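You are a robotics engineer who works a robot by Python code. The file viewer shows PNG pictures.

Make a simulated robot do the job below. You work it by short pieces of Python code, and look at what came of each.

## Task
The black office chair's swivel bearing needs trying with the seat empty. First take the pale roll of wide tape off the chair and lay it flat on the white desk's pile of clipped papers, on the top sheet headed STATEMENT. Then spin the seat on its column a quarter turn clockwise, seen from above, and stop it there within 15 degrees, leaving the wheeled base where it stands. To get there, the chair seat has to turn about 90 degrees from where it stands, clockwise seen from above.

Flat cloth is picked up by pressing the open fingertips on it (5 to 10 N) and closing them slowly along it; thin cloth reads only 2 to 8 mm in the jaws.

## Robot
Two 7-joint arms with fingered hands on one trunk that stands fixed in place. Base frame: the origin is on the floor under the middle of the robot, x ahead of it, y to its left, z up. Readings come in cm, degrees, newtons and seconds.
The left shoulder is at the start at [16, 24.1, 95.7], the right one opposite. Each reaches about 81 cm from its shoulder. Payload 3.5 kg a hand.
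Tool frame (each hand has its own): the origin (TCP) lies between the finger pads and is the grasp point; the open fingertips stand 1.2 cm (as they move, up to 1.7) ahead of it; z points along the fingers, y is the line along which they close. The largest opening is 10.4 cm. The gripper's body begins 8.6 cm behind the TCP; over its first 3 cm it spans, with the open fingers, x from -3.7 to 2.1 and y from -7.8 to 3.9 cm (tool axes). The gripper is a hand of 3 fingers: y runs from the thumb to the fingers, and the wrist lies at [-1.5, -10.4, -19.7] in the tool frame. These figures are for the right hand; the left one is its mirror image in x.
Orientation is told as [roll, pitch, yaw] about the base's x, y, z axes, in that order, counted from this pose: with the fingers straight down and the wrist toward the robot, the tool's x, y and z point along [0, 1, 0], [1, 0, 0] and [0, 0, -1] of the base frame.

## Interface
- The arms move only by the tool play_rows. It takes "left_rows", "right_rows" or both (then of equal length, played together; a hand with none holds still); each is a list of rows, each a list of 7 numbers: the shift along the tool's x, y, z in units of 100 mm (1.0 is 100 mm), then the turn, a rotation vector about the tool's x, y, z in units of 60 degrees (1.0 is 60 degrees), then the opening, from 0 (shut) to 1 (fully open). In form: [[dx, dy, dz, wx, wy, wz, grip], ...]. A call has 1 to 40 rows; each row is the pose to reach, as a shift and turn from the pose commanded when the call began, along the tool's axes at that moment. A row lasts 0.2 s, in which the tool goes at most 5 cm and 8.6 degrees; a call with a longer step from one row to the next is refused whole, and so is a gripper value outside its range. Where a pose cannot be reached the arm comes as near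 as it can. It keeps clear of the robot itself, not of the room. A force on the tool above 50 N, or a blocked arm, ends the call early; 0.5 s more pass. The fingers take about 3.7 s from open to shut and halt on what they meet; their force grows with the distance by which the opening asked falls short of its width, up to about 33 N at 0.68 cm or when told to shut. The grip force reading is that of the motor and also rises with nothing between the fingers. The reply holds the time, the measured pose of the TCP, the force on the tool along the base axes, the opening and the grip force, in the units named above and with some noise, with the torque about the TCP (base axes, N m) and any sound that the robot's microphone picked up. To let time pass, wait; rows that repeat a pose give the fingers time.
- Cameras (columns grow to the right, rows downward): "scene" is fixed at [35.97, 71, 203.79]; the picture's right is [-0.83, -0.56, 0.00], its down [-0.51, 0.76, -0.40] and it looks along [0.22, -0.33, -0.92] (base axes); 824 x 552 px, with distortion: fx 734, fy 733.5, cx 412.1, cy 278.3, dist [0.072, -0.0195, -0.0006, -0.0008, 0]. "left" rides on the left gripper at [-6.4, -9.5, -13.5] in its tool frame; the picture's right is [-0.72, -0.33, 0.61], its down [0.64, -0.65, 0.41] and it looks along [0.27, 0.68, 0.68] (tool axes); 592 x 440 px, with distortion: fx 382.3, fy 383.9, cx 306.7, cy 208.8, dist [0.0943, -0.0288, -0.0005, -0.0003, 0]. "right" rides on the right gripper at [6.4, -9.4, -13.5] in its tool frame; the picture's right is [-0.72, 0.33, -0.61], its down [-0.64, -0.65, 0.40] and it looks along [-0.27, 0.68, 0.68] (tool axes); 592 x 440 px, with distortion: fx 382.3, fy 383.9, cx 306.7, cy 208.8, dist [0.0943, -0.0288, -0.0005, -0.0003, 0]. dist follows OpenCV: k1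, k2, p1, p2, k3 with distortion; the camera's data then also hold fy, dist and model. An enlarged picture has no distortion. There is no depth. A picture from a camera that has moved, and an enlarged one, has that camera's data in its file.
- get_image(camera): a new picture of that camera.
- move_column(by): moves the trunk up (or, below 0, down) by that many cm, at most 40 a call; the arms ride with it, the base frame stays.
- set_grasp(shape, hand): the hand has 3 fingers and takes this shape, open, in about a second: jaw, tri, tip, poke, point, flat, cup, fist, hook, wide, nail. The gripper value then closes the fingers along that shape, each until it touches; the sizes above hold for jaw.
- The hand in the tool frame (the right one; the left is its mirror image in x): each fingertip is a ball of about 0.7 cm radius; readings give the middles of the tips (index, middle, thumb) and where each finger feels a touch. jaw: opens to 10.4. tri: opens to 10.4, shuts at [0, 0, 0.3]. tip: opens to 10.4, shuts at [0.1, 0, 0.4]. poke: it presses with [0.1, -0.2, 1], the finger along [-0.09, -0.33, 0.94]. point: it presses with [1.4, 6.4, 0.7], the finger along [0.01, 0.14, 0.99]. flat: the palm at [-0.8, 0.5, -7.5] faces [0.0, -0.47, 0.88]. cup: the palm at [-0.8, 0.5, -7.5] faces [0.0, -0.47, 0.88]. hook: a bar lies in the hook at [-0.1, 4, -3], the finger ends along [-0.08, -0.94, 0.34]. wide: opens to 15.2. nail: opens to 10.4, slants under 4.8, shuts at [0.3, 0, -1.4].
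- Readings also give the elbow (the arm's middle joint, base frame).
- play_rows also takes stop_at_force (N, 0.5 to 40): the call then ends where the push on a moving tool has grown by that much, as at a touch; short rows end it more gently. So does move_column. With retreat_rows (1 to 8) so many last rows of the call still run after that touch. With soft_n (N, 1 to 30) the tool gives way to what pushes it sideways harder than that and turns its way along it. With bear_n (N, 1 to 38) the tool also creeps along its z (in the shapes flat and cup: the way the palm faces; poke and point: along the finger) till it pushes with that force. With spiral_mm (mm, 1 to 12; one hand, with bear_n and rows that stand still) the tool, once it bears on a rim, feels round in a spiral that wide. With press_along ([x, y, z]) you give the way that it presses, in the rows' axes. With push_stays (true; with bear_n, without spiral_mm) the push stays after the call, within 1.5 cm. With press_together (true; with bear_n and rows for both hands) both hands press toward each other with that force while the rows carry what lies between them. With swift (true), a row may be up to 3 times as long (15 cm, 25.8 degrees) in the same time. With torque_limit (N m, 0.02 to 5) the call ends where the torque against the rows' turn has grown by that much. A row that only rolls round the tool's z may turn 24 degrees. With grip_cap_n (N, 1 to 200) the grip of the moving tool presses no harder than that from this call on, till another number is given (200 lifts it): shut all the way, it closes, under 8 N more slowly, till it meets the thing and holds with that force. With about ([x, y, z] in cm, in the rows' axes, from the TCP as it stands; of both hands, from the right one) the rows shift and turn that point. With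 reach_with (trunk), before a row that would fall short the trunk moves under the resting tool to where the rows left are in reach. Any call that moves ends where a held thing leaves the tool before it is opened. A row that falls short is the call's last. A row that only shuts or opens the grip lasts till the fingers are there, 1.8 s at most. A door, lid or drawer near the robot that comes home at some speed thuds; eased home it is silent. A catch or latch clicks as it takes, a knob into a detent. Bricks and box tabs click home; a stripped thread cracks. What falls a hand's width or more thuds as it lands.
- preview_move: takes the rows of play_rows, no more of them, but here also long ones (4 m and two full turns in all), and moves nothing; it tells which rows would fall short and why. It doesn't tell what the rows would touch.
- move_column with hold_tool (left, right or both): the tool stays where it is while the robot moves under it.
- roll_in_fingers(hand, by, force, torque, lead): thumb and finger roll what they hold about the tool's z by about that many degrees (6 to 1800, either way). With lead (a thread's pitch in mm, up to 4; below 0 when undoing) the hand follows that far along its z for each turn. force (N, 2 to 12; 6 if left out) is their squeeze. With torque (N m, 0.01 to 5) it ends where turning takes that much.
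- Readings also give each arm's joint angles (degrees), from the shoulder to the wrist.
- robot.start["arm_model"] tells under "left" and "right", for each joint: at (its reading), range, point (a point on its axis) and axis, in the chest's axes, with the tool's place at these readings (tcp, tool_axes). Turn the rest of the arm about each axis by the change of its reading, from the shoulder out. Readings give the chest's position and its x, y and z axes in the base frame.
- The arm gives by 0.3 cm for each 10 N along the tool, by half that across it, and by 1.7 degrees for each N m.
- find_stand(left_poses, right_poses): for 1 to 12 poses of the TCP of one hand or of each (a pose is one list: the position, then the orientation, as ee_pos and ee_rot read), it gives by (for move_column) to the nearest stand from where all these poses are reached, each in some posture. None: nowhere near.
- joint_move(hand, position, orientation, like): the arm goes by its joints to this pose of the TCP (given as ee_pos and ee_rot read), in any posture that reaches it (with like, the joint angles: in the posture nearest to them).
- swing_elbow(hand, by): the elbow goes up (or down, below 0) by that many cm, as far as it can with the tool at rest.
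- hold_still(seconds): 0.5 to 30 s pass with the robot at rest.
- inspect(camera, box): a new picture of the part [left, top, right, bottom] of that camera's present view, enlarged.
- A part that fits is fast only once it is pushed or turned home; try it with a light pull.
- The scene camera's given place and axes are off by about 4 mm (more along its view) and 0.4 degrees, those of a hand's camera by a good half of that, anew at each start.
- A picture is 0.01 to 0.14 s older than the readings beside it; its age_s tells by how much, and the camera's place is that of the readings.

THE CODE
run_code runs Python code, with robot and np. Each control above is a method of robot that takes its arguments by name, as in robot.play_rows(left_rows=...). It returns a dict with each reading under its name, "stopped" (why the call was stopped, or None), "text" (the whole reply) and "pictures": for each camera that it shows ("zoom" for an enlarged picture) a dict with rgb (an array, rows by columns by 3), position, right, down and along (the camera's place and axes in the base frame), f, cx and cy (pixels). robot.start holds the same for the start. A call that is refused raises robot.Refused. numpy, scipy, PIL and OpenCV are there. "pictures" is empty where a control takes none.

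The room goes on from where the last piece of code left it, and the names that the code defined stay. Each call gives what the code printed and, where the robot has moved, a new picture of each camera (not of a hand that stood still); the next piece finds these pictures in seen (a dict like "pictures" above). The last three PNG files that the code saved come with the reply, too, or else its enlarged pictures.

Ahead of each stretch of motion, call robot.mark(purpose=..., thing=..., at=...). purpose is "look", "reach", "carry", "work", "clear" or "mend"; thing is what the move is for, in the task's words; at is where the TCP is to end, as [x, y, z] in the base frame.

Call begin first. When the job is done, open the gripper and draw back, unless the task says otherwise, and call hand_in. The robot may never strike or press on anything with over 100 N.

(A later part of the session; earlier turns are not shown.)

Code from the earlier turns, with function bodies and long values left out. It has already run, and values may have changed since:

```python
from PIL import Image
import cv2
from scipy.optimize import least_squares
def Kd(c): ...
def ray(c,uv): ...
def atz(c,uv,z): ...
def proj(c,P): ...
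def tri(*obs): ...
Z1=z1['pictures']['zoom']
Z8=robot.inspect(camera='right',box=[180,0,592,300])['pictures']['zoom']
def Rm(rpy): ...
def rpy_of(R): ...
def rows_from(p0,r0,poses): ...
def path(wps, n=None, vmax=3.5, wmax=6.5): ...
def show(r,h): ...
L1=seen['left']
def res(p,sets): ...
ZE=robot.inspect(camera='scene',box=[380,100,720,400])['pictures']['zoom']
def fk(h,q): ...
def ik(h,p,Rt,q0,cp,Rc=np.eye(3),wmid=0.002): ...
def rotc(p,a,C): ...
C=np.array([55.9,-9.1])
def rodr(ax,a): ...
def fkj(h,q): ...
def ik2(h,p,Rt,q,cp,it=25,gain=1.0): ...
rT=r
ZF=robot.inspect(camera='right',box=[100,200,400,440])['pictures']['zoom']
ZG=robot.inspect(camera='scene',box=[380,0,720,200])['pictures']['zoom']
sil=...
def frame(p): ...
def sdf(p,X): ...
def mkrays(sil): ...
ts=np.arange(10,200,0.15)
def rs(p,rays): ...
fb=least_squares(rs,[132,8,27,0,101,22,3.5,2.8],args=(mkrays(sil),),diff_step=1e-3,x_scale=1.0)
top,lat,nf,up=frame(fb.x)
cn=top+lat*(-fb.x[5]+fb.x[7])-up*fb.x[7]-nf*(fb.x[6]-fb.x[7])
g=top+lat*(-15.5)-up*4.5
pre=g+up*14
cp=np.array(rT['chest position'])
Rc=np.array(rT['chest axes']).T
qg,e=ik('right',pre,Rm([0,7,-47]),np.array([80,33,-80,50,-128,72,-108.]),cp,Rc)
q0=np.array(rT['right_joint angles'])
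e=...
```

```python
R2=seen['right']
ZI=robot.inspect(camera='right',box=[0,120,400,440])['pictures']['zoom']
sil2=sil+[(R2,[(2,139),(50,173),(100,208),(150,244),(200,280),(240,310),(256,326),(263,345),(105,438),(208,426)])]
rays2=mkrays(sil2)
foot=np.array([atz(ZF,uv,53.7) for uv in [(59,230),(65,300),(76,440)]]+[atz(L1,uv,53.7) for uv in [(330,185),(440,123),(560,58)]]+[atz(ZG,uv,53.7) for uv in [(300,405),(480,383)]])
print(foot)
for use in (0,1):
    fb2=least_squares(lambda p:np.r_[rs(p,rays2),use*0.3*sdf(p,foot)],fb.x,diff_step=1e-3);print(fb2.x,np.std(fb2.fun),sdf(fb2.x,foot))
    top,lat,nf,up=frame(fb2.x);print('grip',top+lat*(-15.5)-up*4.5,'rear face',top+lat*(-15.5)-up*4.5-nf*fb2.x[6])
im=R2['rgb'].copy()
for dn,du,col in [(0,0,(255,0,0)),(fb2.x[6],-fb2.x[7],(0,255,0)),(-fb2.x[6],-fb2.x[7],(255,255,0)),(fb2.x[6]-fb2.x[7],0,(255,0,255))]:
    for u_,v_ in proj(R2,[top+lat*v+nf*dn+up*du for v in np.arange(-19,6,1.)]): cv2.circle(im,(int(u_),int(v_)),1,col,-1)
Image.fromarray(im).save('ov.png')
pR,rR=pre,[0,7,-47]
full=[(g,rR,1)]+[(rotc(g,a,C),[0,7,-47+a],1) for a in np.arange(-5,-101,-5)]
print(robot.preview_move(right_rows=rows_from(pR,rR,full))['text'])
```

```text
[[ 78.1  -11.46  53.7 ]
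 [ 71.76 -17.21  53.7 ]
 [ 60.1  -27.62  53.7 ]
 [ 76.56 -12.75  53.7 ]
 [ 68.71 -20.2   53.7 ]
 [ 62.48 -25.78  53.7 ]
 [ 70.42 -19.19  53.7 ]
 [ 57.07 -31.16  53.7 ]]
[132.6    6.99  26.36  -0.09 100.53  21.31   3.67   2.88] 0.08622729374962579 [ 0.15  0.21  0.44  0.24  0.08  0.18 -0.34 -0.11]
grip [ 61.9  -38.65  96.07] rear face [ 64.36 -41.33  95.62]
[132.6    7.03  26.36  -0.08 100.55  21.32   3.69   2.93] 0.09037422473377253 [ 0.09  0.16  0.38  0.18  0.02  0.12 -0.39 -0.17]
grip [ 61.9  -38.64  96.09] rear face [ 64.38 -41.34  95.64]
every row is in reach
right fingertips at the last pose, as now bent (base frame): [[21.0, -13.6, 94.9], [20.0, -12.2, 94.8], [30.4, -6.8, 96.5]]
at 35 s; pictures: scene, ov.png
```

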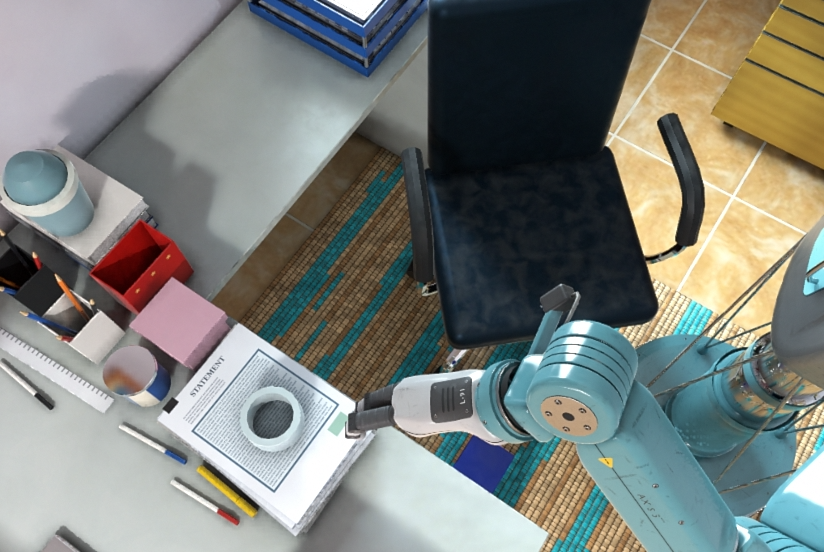

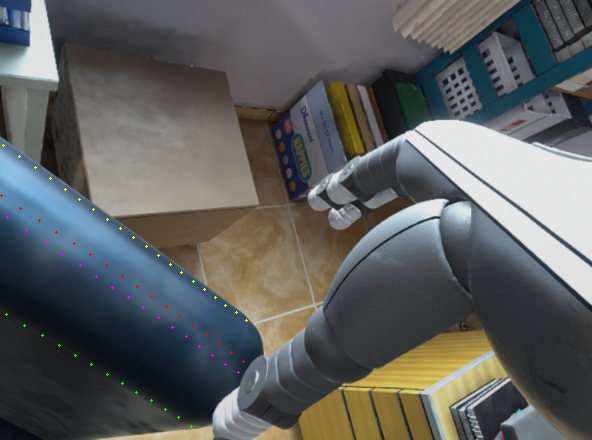

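```python
g=top+lat*(-15.3)-up*4.2;rG=[0,7,-47.4]
mid=g+up*5.5
P=path([[*pR,*rR,1],[*mid,*rG,1]],vmax=3,n=5)
r=robot.play_rows(right_rows=rows_from(pR,rR,P))
P=[(mid+(g-mid)*k,rG,1) for k in np.linspace(0,1,12)[1:]]
r=robot.play_rows(right_rows=rows_from(mid,rG,P),stop_at_force=5);show(r,'right')
if r['stopped'] is None:
    r=robot.play_rows(right_rows=[[0,0,0,0,0,0,0.55]]*3,grip_cap_n=18);show(r,'right');print(r.get('right_touch'),r.get('right_mean force'))
print(g)
```

```text
stopped stopped in row 11 (right hand): the force on the tool changed by as much as was asked; the commanded pose now lies on the row's line, as far along as the tool got t 39.1
  ee_pos [62.16, -38.53, 97.34]
  ee_rot [-0.2, 7.1, -47.3]
  force [-0.9, 1.4, -0.5]
  torque [-0.08, -0.01, -0.02]
  opening 9.89
  finger_force 0.0
  fingertips [[0.6, 5.89, 0.27], [-1.07, 5.93, 0.45], [-0.02, -5.94, 0.15]]
  joint angles [71.8, 31.0, -84.2, 44.0, -128.4, 61.9, -108.2]
  elbow [29.08, -36.89, 126.05]
 chest [1.36, -0.03, 135.49]
[ 62.07 -38.54  96.39]
at 39 s; pictures: scene, right
```

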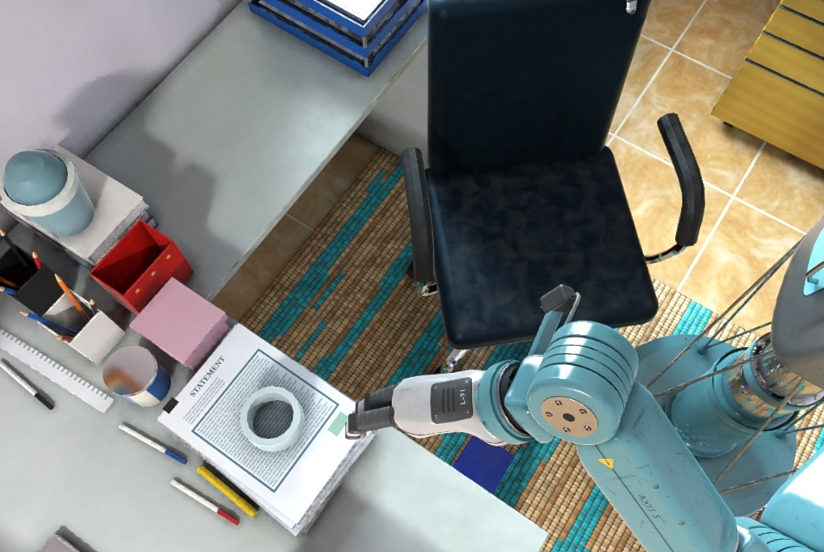

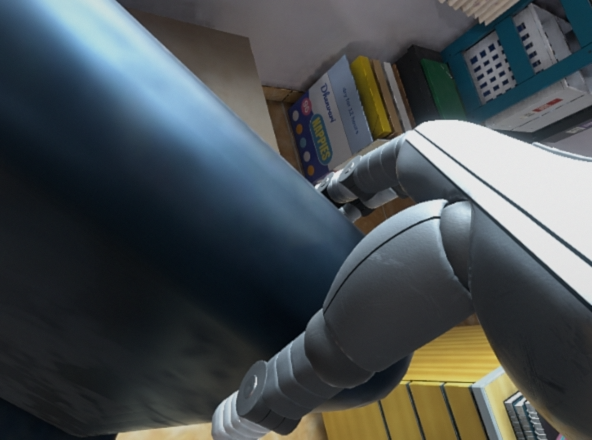

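```python
print(r['text'])
ZJ=robot.inspect(camera='scene',box=[380,0,720,200])['pictures']['zoom']
```

```text
time_s: 39.1
left_ee_pos: [42.82, 56.93, 131.84]
left_ee_rot: [0.0, 0.1, 34.9]
left_force: [-0.1, -1.4, 0.4]
left_torque: [-0.02, 0.04, 0.02]
left_opening: 12.95
left_finger_force: 0.0
left_shape: wide
left_fingertips: [[-0.51, 7.19, -0.49], [1.15, 7.25, -0.41], [-0.01, -7.23, -0.6]]
left_joint angles: [69.1, 78.3, -29.5, 92.2, 60.5, -98.9, 34.4]
left_elbow: [11.41, 53.15, 134.78]
right_ee_pos: [62.16, -38.53, 97.34]
right_ee_rot: [-0.2, 7.1, -47.3]
right_force: [-0.9, 1.4, -0.5]
right_torque: [-0.08, -0.01, -0.02]
right_opening: 9.89
right_finger_force: 0.0
right_shape: jaw
right_fingertips: [[0.6, 5.89, 0.27], [-1.07, 5.93, 0.45], [-0.02, -5.94, 0.15]]
right_touch: [[0.89, 3.61, -3.87], -, [0.36, -3.93, -3.92]]
right_joint angles: [71.8, 31.0, -84.2, 44.0, -128.4, 61.9, -108.2]
right_elbow: [29.08, -36.89, 126.05]
right joints allow a turn about the tool's z of: [20.0, -40.0]
trunk travel left (down, up): [-44.9, 30.5]
chest position: [1.36, -0.03, 135.49]
chest axes: [[0.9992, 0.0, -0.0392], [0.0, 1.0, -0.0002], [0.0392, 0.0002, 0.9992]]
stopped in row 11 (right hand): the force on the tool changed by as much as was asked; the commanded pose now lies on the row's line, as far along as the tool got
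at 39 s; pictures: 051_zoom.png
```

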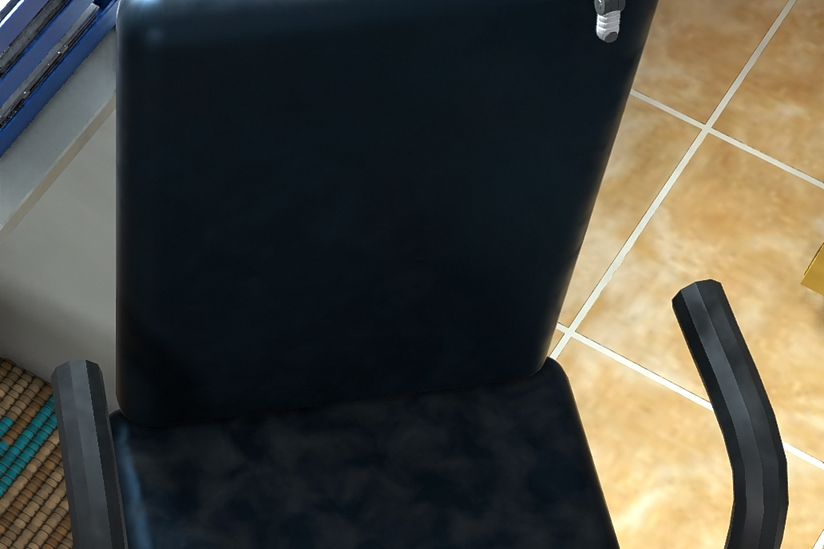

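```python
r=robot.play_rows(right_rows=[[0,-0.005,-0.08,0,0,0,0.97],[0,-0.012,-0.16,0,0,0,0.9],[0,-0.012,-0.16,0,0,0,0.55],[0,-0.012,-0.16,0,0,0,0.55],[0,-0.012,-0.16,0,0,0,0.55]],grip_cap_n=18);show(r,'right');print(r.get('right_touch'),r.get('right_mean force'))
```

```text
stopped None t 41.4
  ee_pos [62.22, -38.65, 98.75]
  ee_rot [-0.2, 7.1, -47.3]
  force [-1.1, 1.0, 0.7]
  torque [0.0, -0.01, 0.01]
  opening 7.08
  finger_force 18.2
  fingertips [[0.59, 4.07, 0.32], [-1.07, 4.21, 0.37], [-0.02, -4.33, 0.33]]
  joint angles [73.3, 32.5, -84.1, 46.8, -128.1, 64.1, -108.0]
  elbow [29.12, -37.77, 127.01]
 chest [1.39, -0.03, 135.5]
[[0.56, 3.65, 0.42], [-1.08, 3.68, 0.28], [0.02, -3.71, 0.27]] [-1.49, 0.86, 0.16]
at 41 s; pictures: scene, right
```

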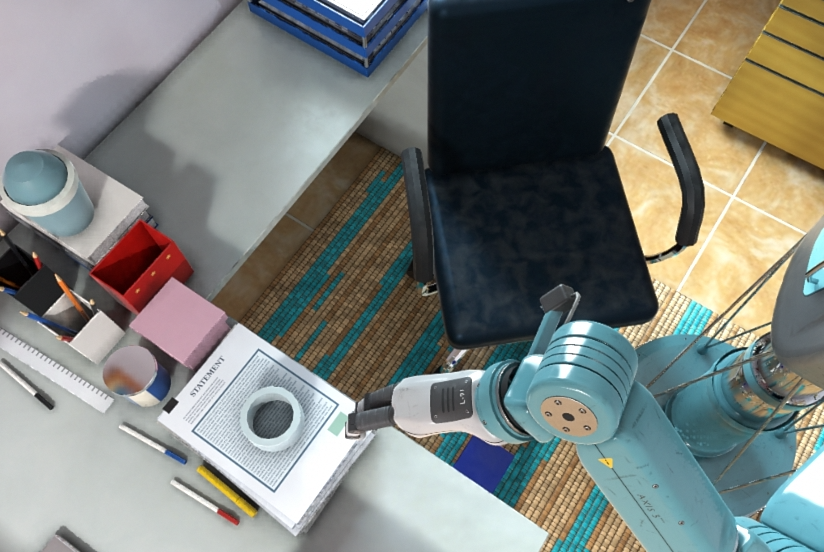

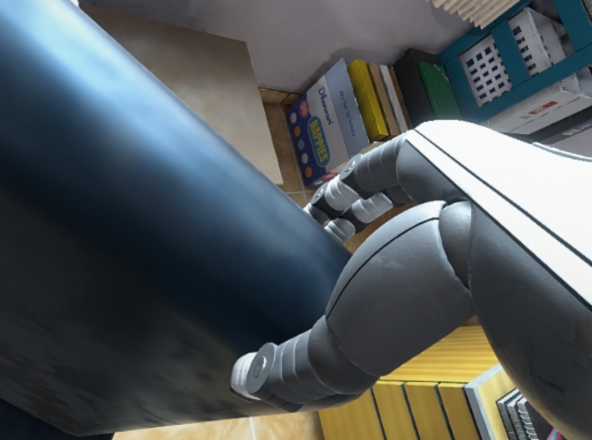

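```python
R3=seen['right']
ZK=robot.inspect(camera='scene',box=[380,240,560,400])['pictures']['zoom']
gp=np.array(r['right_ee_pos']);gr=[0,7,-47.4]
pose=lambda a:(rotc(gp,a,C),[gr[0],gr[1],gr[2]+a],0.55)
robot.mark(purpose='work',thing="black office chair's seat",at=[float(x) for x in rotc(gp,-90,C)])
A=-np.r_[0.3,0.9,np.arange(1.8,24.4,0.9),24.8,25]
r=robot.play_rows(right_rows=rows_from(gp,gr,[pose(a) for a in A]),stop_at_force=20);show(r,'right');print(r.get('right_touch'),pose(-25))
ZL=robot.inspect(camera='scene',box=[380,240,560,400])['pictures']['zoom']
```

```text
stopped None t 47.7
  ee_pos [49.41, -38.51, 98.82]
  ee_rot [0.2, 7.0, -72.2]
  force [2.4, 2.2, 0.0]
  torque [0.04, 0.0, 0.11]
  opening 7.01
  finger_force 17.4
  fingertips [[0.59, 4.07, 0.32], [-1.07, 4.21, 0.37], [0.11, -4.33, 0.29]]
  joint angles [67.9, 51.9, -84.5, 89.4, -133.1, 88.0, -65.1]
  elbow [22.54, -46.15, 127.05]
 chest [1.42, -0.0, 135.54]
[[0.59, 3.66, 0.43], [-1.07, 3.73, 0.4], [0.06, -3.81, 0.37]] (array([ 49.14, -38.55,  98.75]), [0, 7, -72.4], 0.55)
at 48 s; pictures: scene, right, 054_zoom.png, 056_zoom.png
```

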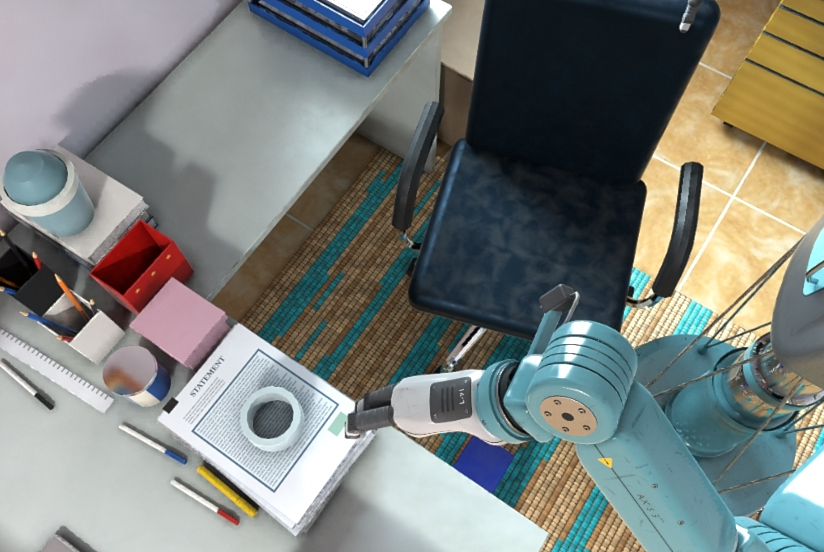

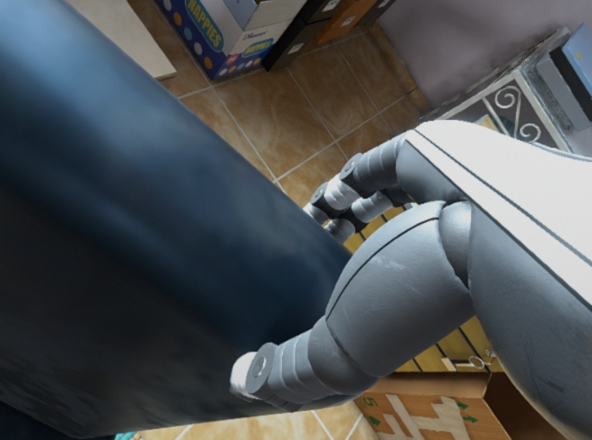

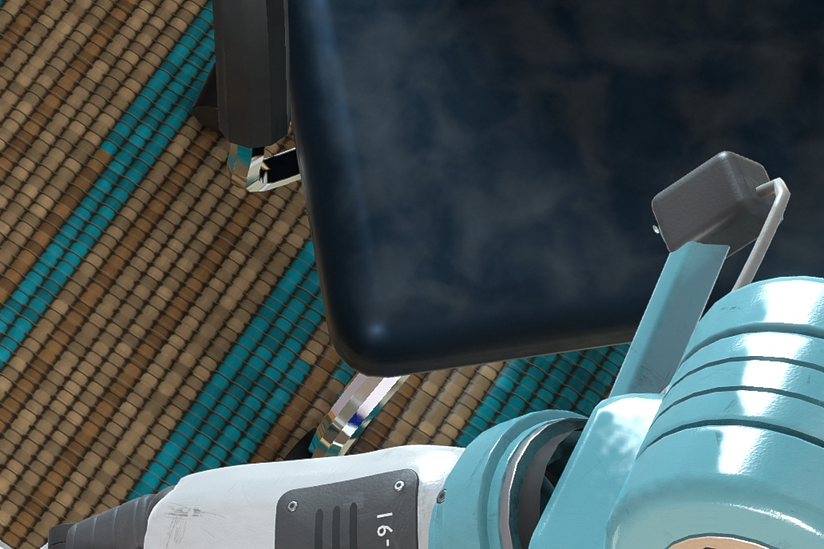

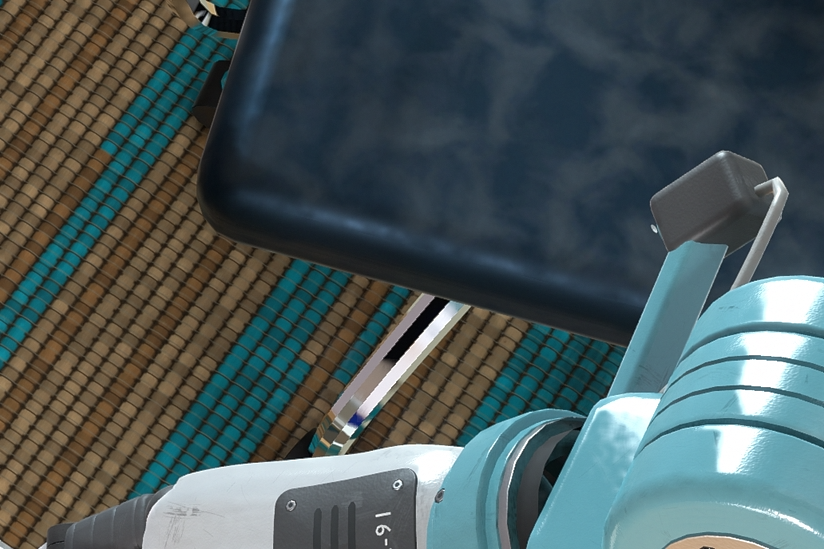

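```python
A=-np.r_[25.4,26.2,np.linspace(28,88.6,34),89.5,90.1,90.4]
p_,r_,_=pose(-25)
rows=rows_from(p_,r_,[pose(a) for a in A]);t=robot.preview_move(right_rows=rows)['text'];print(len(rows),t)
if 'every row' in t:
    r=robot.play_rows(right_rows=rows,stop_at_force=14);show(r,'right');print(r.get('right_touch'),pose(-90.4))
ZM=robot.inspect(camera='scene',box=[380,240,560,400])['pictures']['zoom']
ZN=robot.inspect(camera='scene',box=[380,20,824,400])['pictures']['zoom']
```

```text
39 every row is in reach
right fingertips at the last pose, as now bent (base frame): [[23.7, -18.4, 97.9], [22.5, -17.2, 97.9], [29.5, -12.4, 99.1]]
stopped None t 62.4
  ee_pos [26.36, -15.35, 98.87]
  ee_rot [0.2, 6.9, -137.6]
  force [3.3, -2.1, -0.5]
  torque [0.02, -0.06, 0.15]
  opening 7.06
  finger_force 17.9
  fingertips [[0.59, 4.07, 0.32], [-1.02, 4.13, 0.34], [0.11, -4.33, 0.29]]
  joint angles [73.4, 28.7, -101.6, 116.9, -91.8, 99.7, 49.8]
  elbow [29.7, -36.15, 125.93]
 chest [1.42, -0.03, 135.51]
[[0.64, 3.72, 0.43], [-0.95, 3.73, 0.41], [0.16, -3.77, 0.33]] (array([ 26.31, -15.21,  98.75]), [0, 7, -137.8], 0.55)
at 62 s; pictures: scene, right, 060_zoom.png, 061_zoom.png
```

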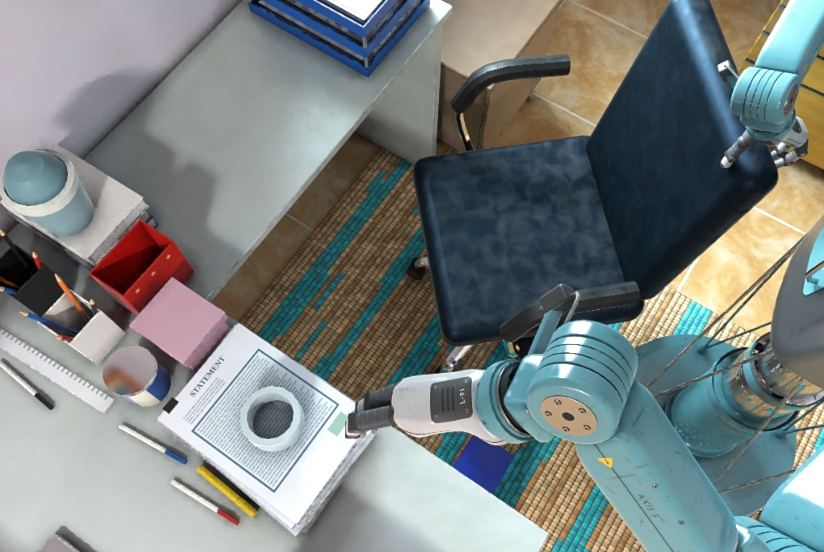

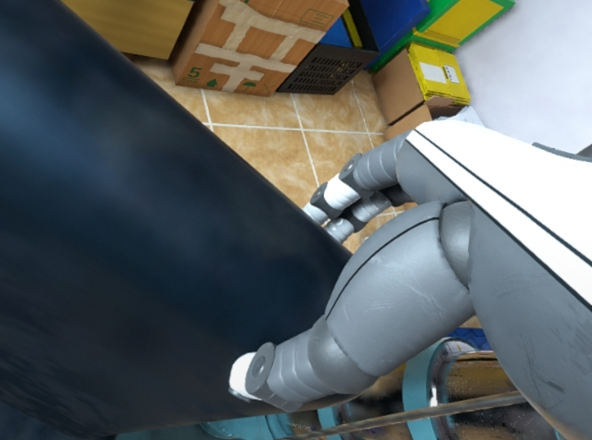

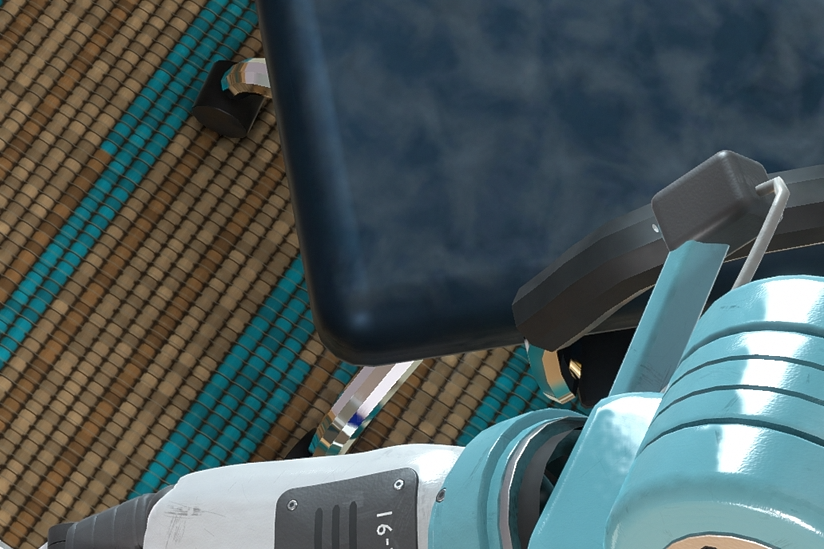

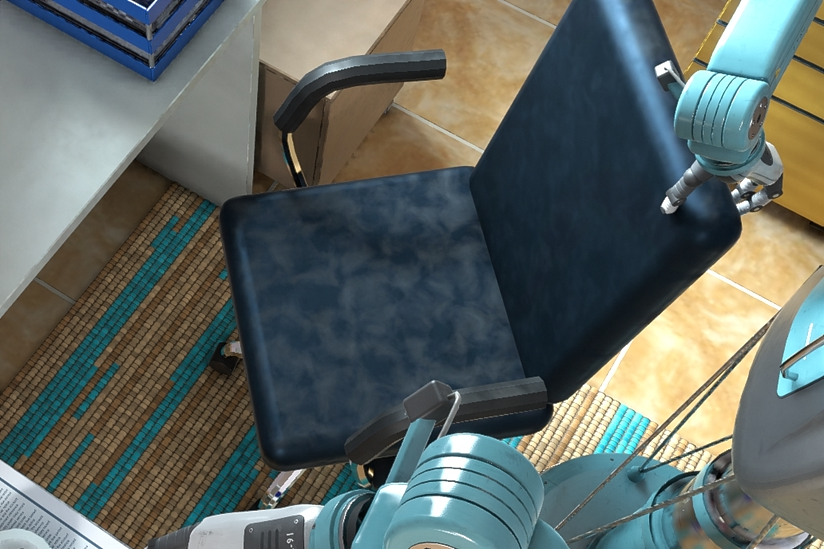

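```python
ang=lambda c,a,b,z:np.degrees(np.arctan2(*(atz(c,b,z)-atz(c,a,z))[1::-1]))
w=lambda x:(x+180)%360-180
d1=w(ang(ZN,(221,240),(259,448),50)-ang(ZE,(262,455),(590,406),50));d2=w(ang(ZN,(445,63),(545,390),76)-ang(Z1,(161,88),(625,29),76))
print('turn by front edge',d1,'by armrests',d2)
p_,r_,_=pose(-90.4);upv=-Rm(r_)[:,2]
end=p_+np.array([6,-3,11.])
P=[(p_,r_,1)]+path([[*p_,*r_,1],[*(p_+upv*5),*r_,1],[*end,0,3,-125,1]],vmax=2.5)
rows=rows_from(p_,r_,P);t=robot.preview_move(right_rows=rows)['text'];print(t)
if abs(d1+90)<5 and 'every row' in t:
    robot.mark(purpose='clear',thing="black office chair's backrest",at=[float(x) for x in end])
    r=robot.play_rows(right_rows=rows[:1]);show(r,'right');print(r.get('right_touch'))
    if r['right_opening']>9.5:
        r=robot.play_rows(right_rows=rows[1:]);show(r,'right')
ZO=robot.inspect(camera='scene',box=[380,20,824,400])['pictures']['zoom']
ZP=robot.inspect(camera='scene',box=[140,300,400,550])['pictures']['zoom']
```

```text
turn by front edge -89.89393966422296 by armrests -89.38151148248824
every row is in reach
right fingertips at the last pose, as now bent (base frame): [[30.4, -21.9, 109.2], [29.1, -21.1, 109.2], [34.8, -14.8, 109.8]]
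stopped None t 63.8
  ee_pos [26.2, -15.2, 98.85]
  ee_rot [0.0, 6.9, -137.8]
  force [0.4, -0.7, -0.6]
  torque [-0.01, 0.0, 0.01]
  opening 9.75
  finger_force 0.0
  fingertips [[0.6, 5.74, 0.32], [-1.05, 5.94, 0.43], [-0.05, -5.97, 0.18]]
  joint angles [73.3, 28.5, -101.6, 116.8, -91.6, 99.6, 50.0]
  elbow [29.69, -36.12, 125.79]
 chest [1.39, -0.02, 135.51]
None
stopped None t 66.3
  ee_pos [32.29, -18.26, 109.85]
  ee_rot [-0.1, 3.2, -125.0]
  force [0.1, 0.6, 1.0]
  torque [0.01, -0.01, 0.01]
  opening 9.76
  finger_force 0.0
  fingertips [[0.6, 5.74, 0.32], [-1.05, 5.94, 0.43], [0.0, -6.03, 0.09]]
  joint angles [102.4, 27.7, -111.8, 114.4, -72.4, 100.5, 28.4]
  elbow [30.91, -35.65, 139.47]
 chest [1.46, 0.03, 135.4]
at 67 s; pictures: scene, right, 066_zoom.png, 067_zoom.png
```

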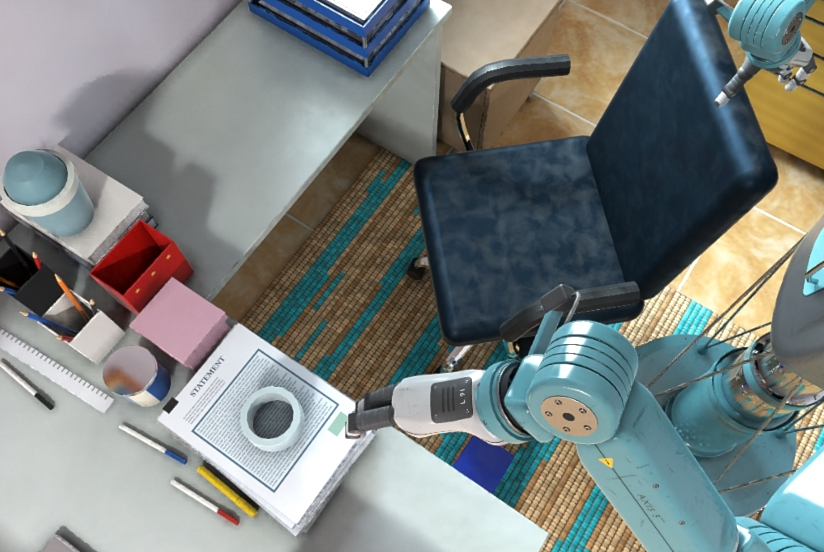

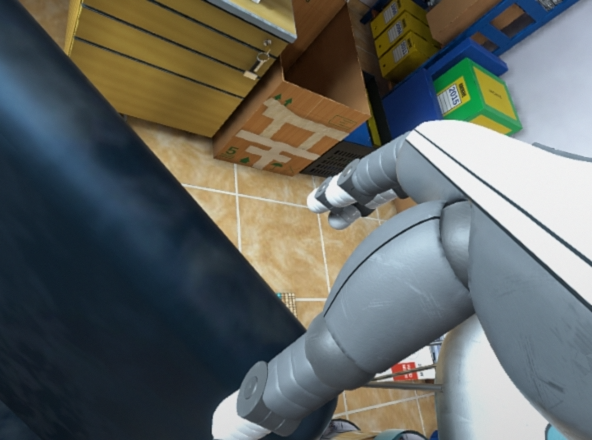

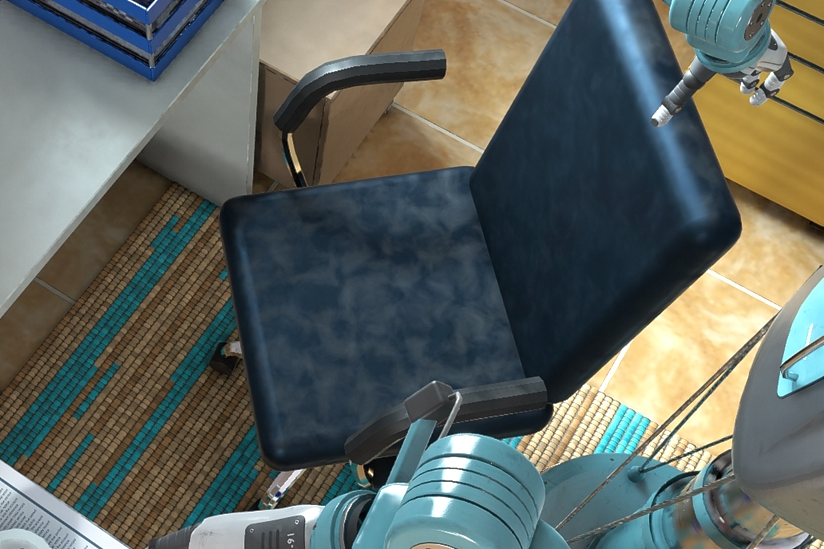

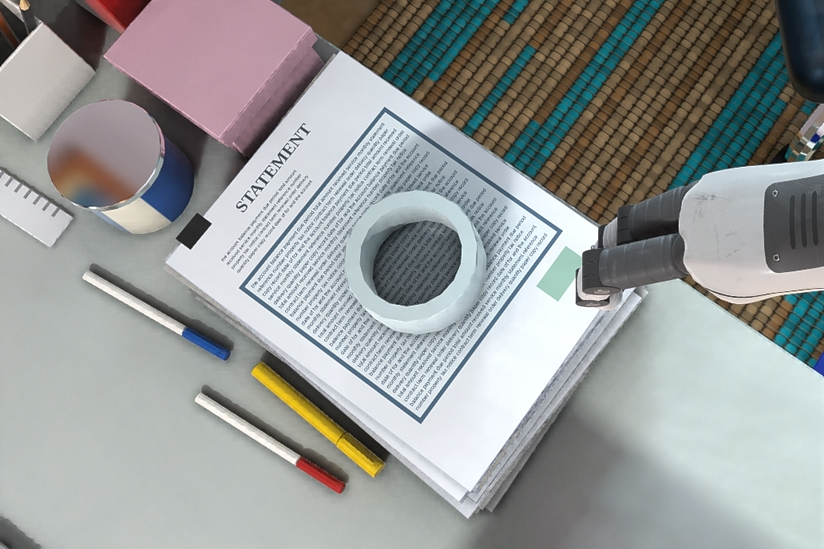

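Request:
hand_in()

```text
Handed in.
```

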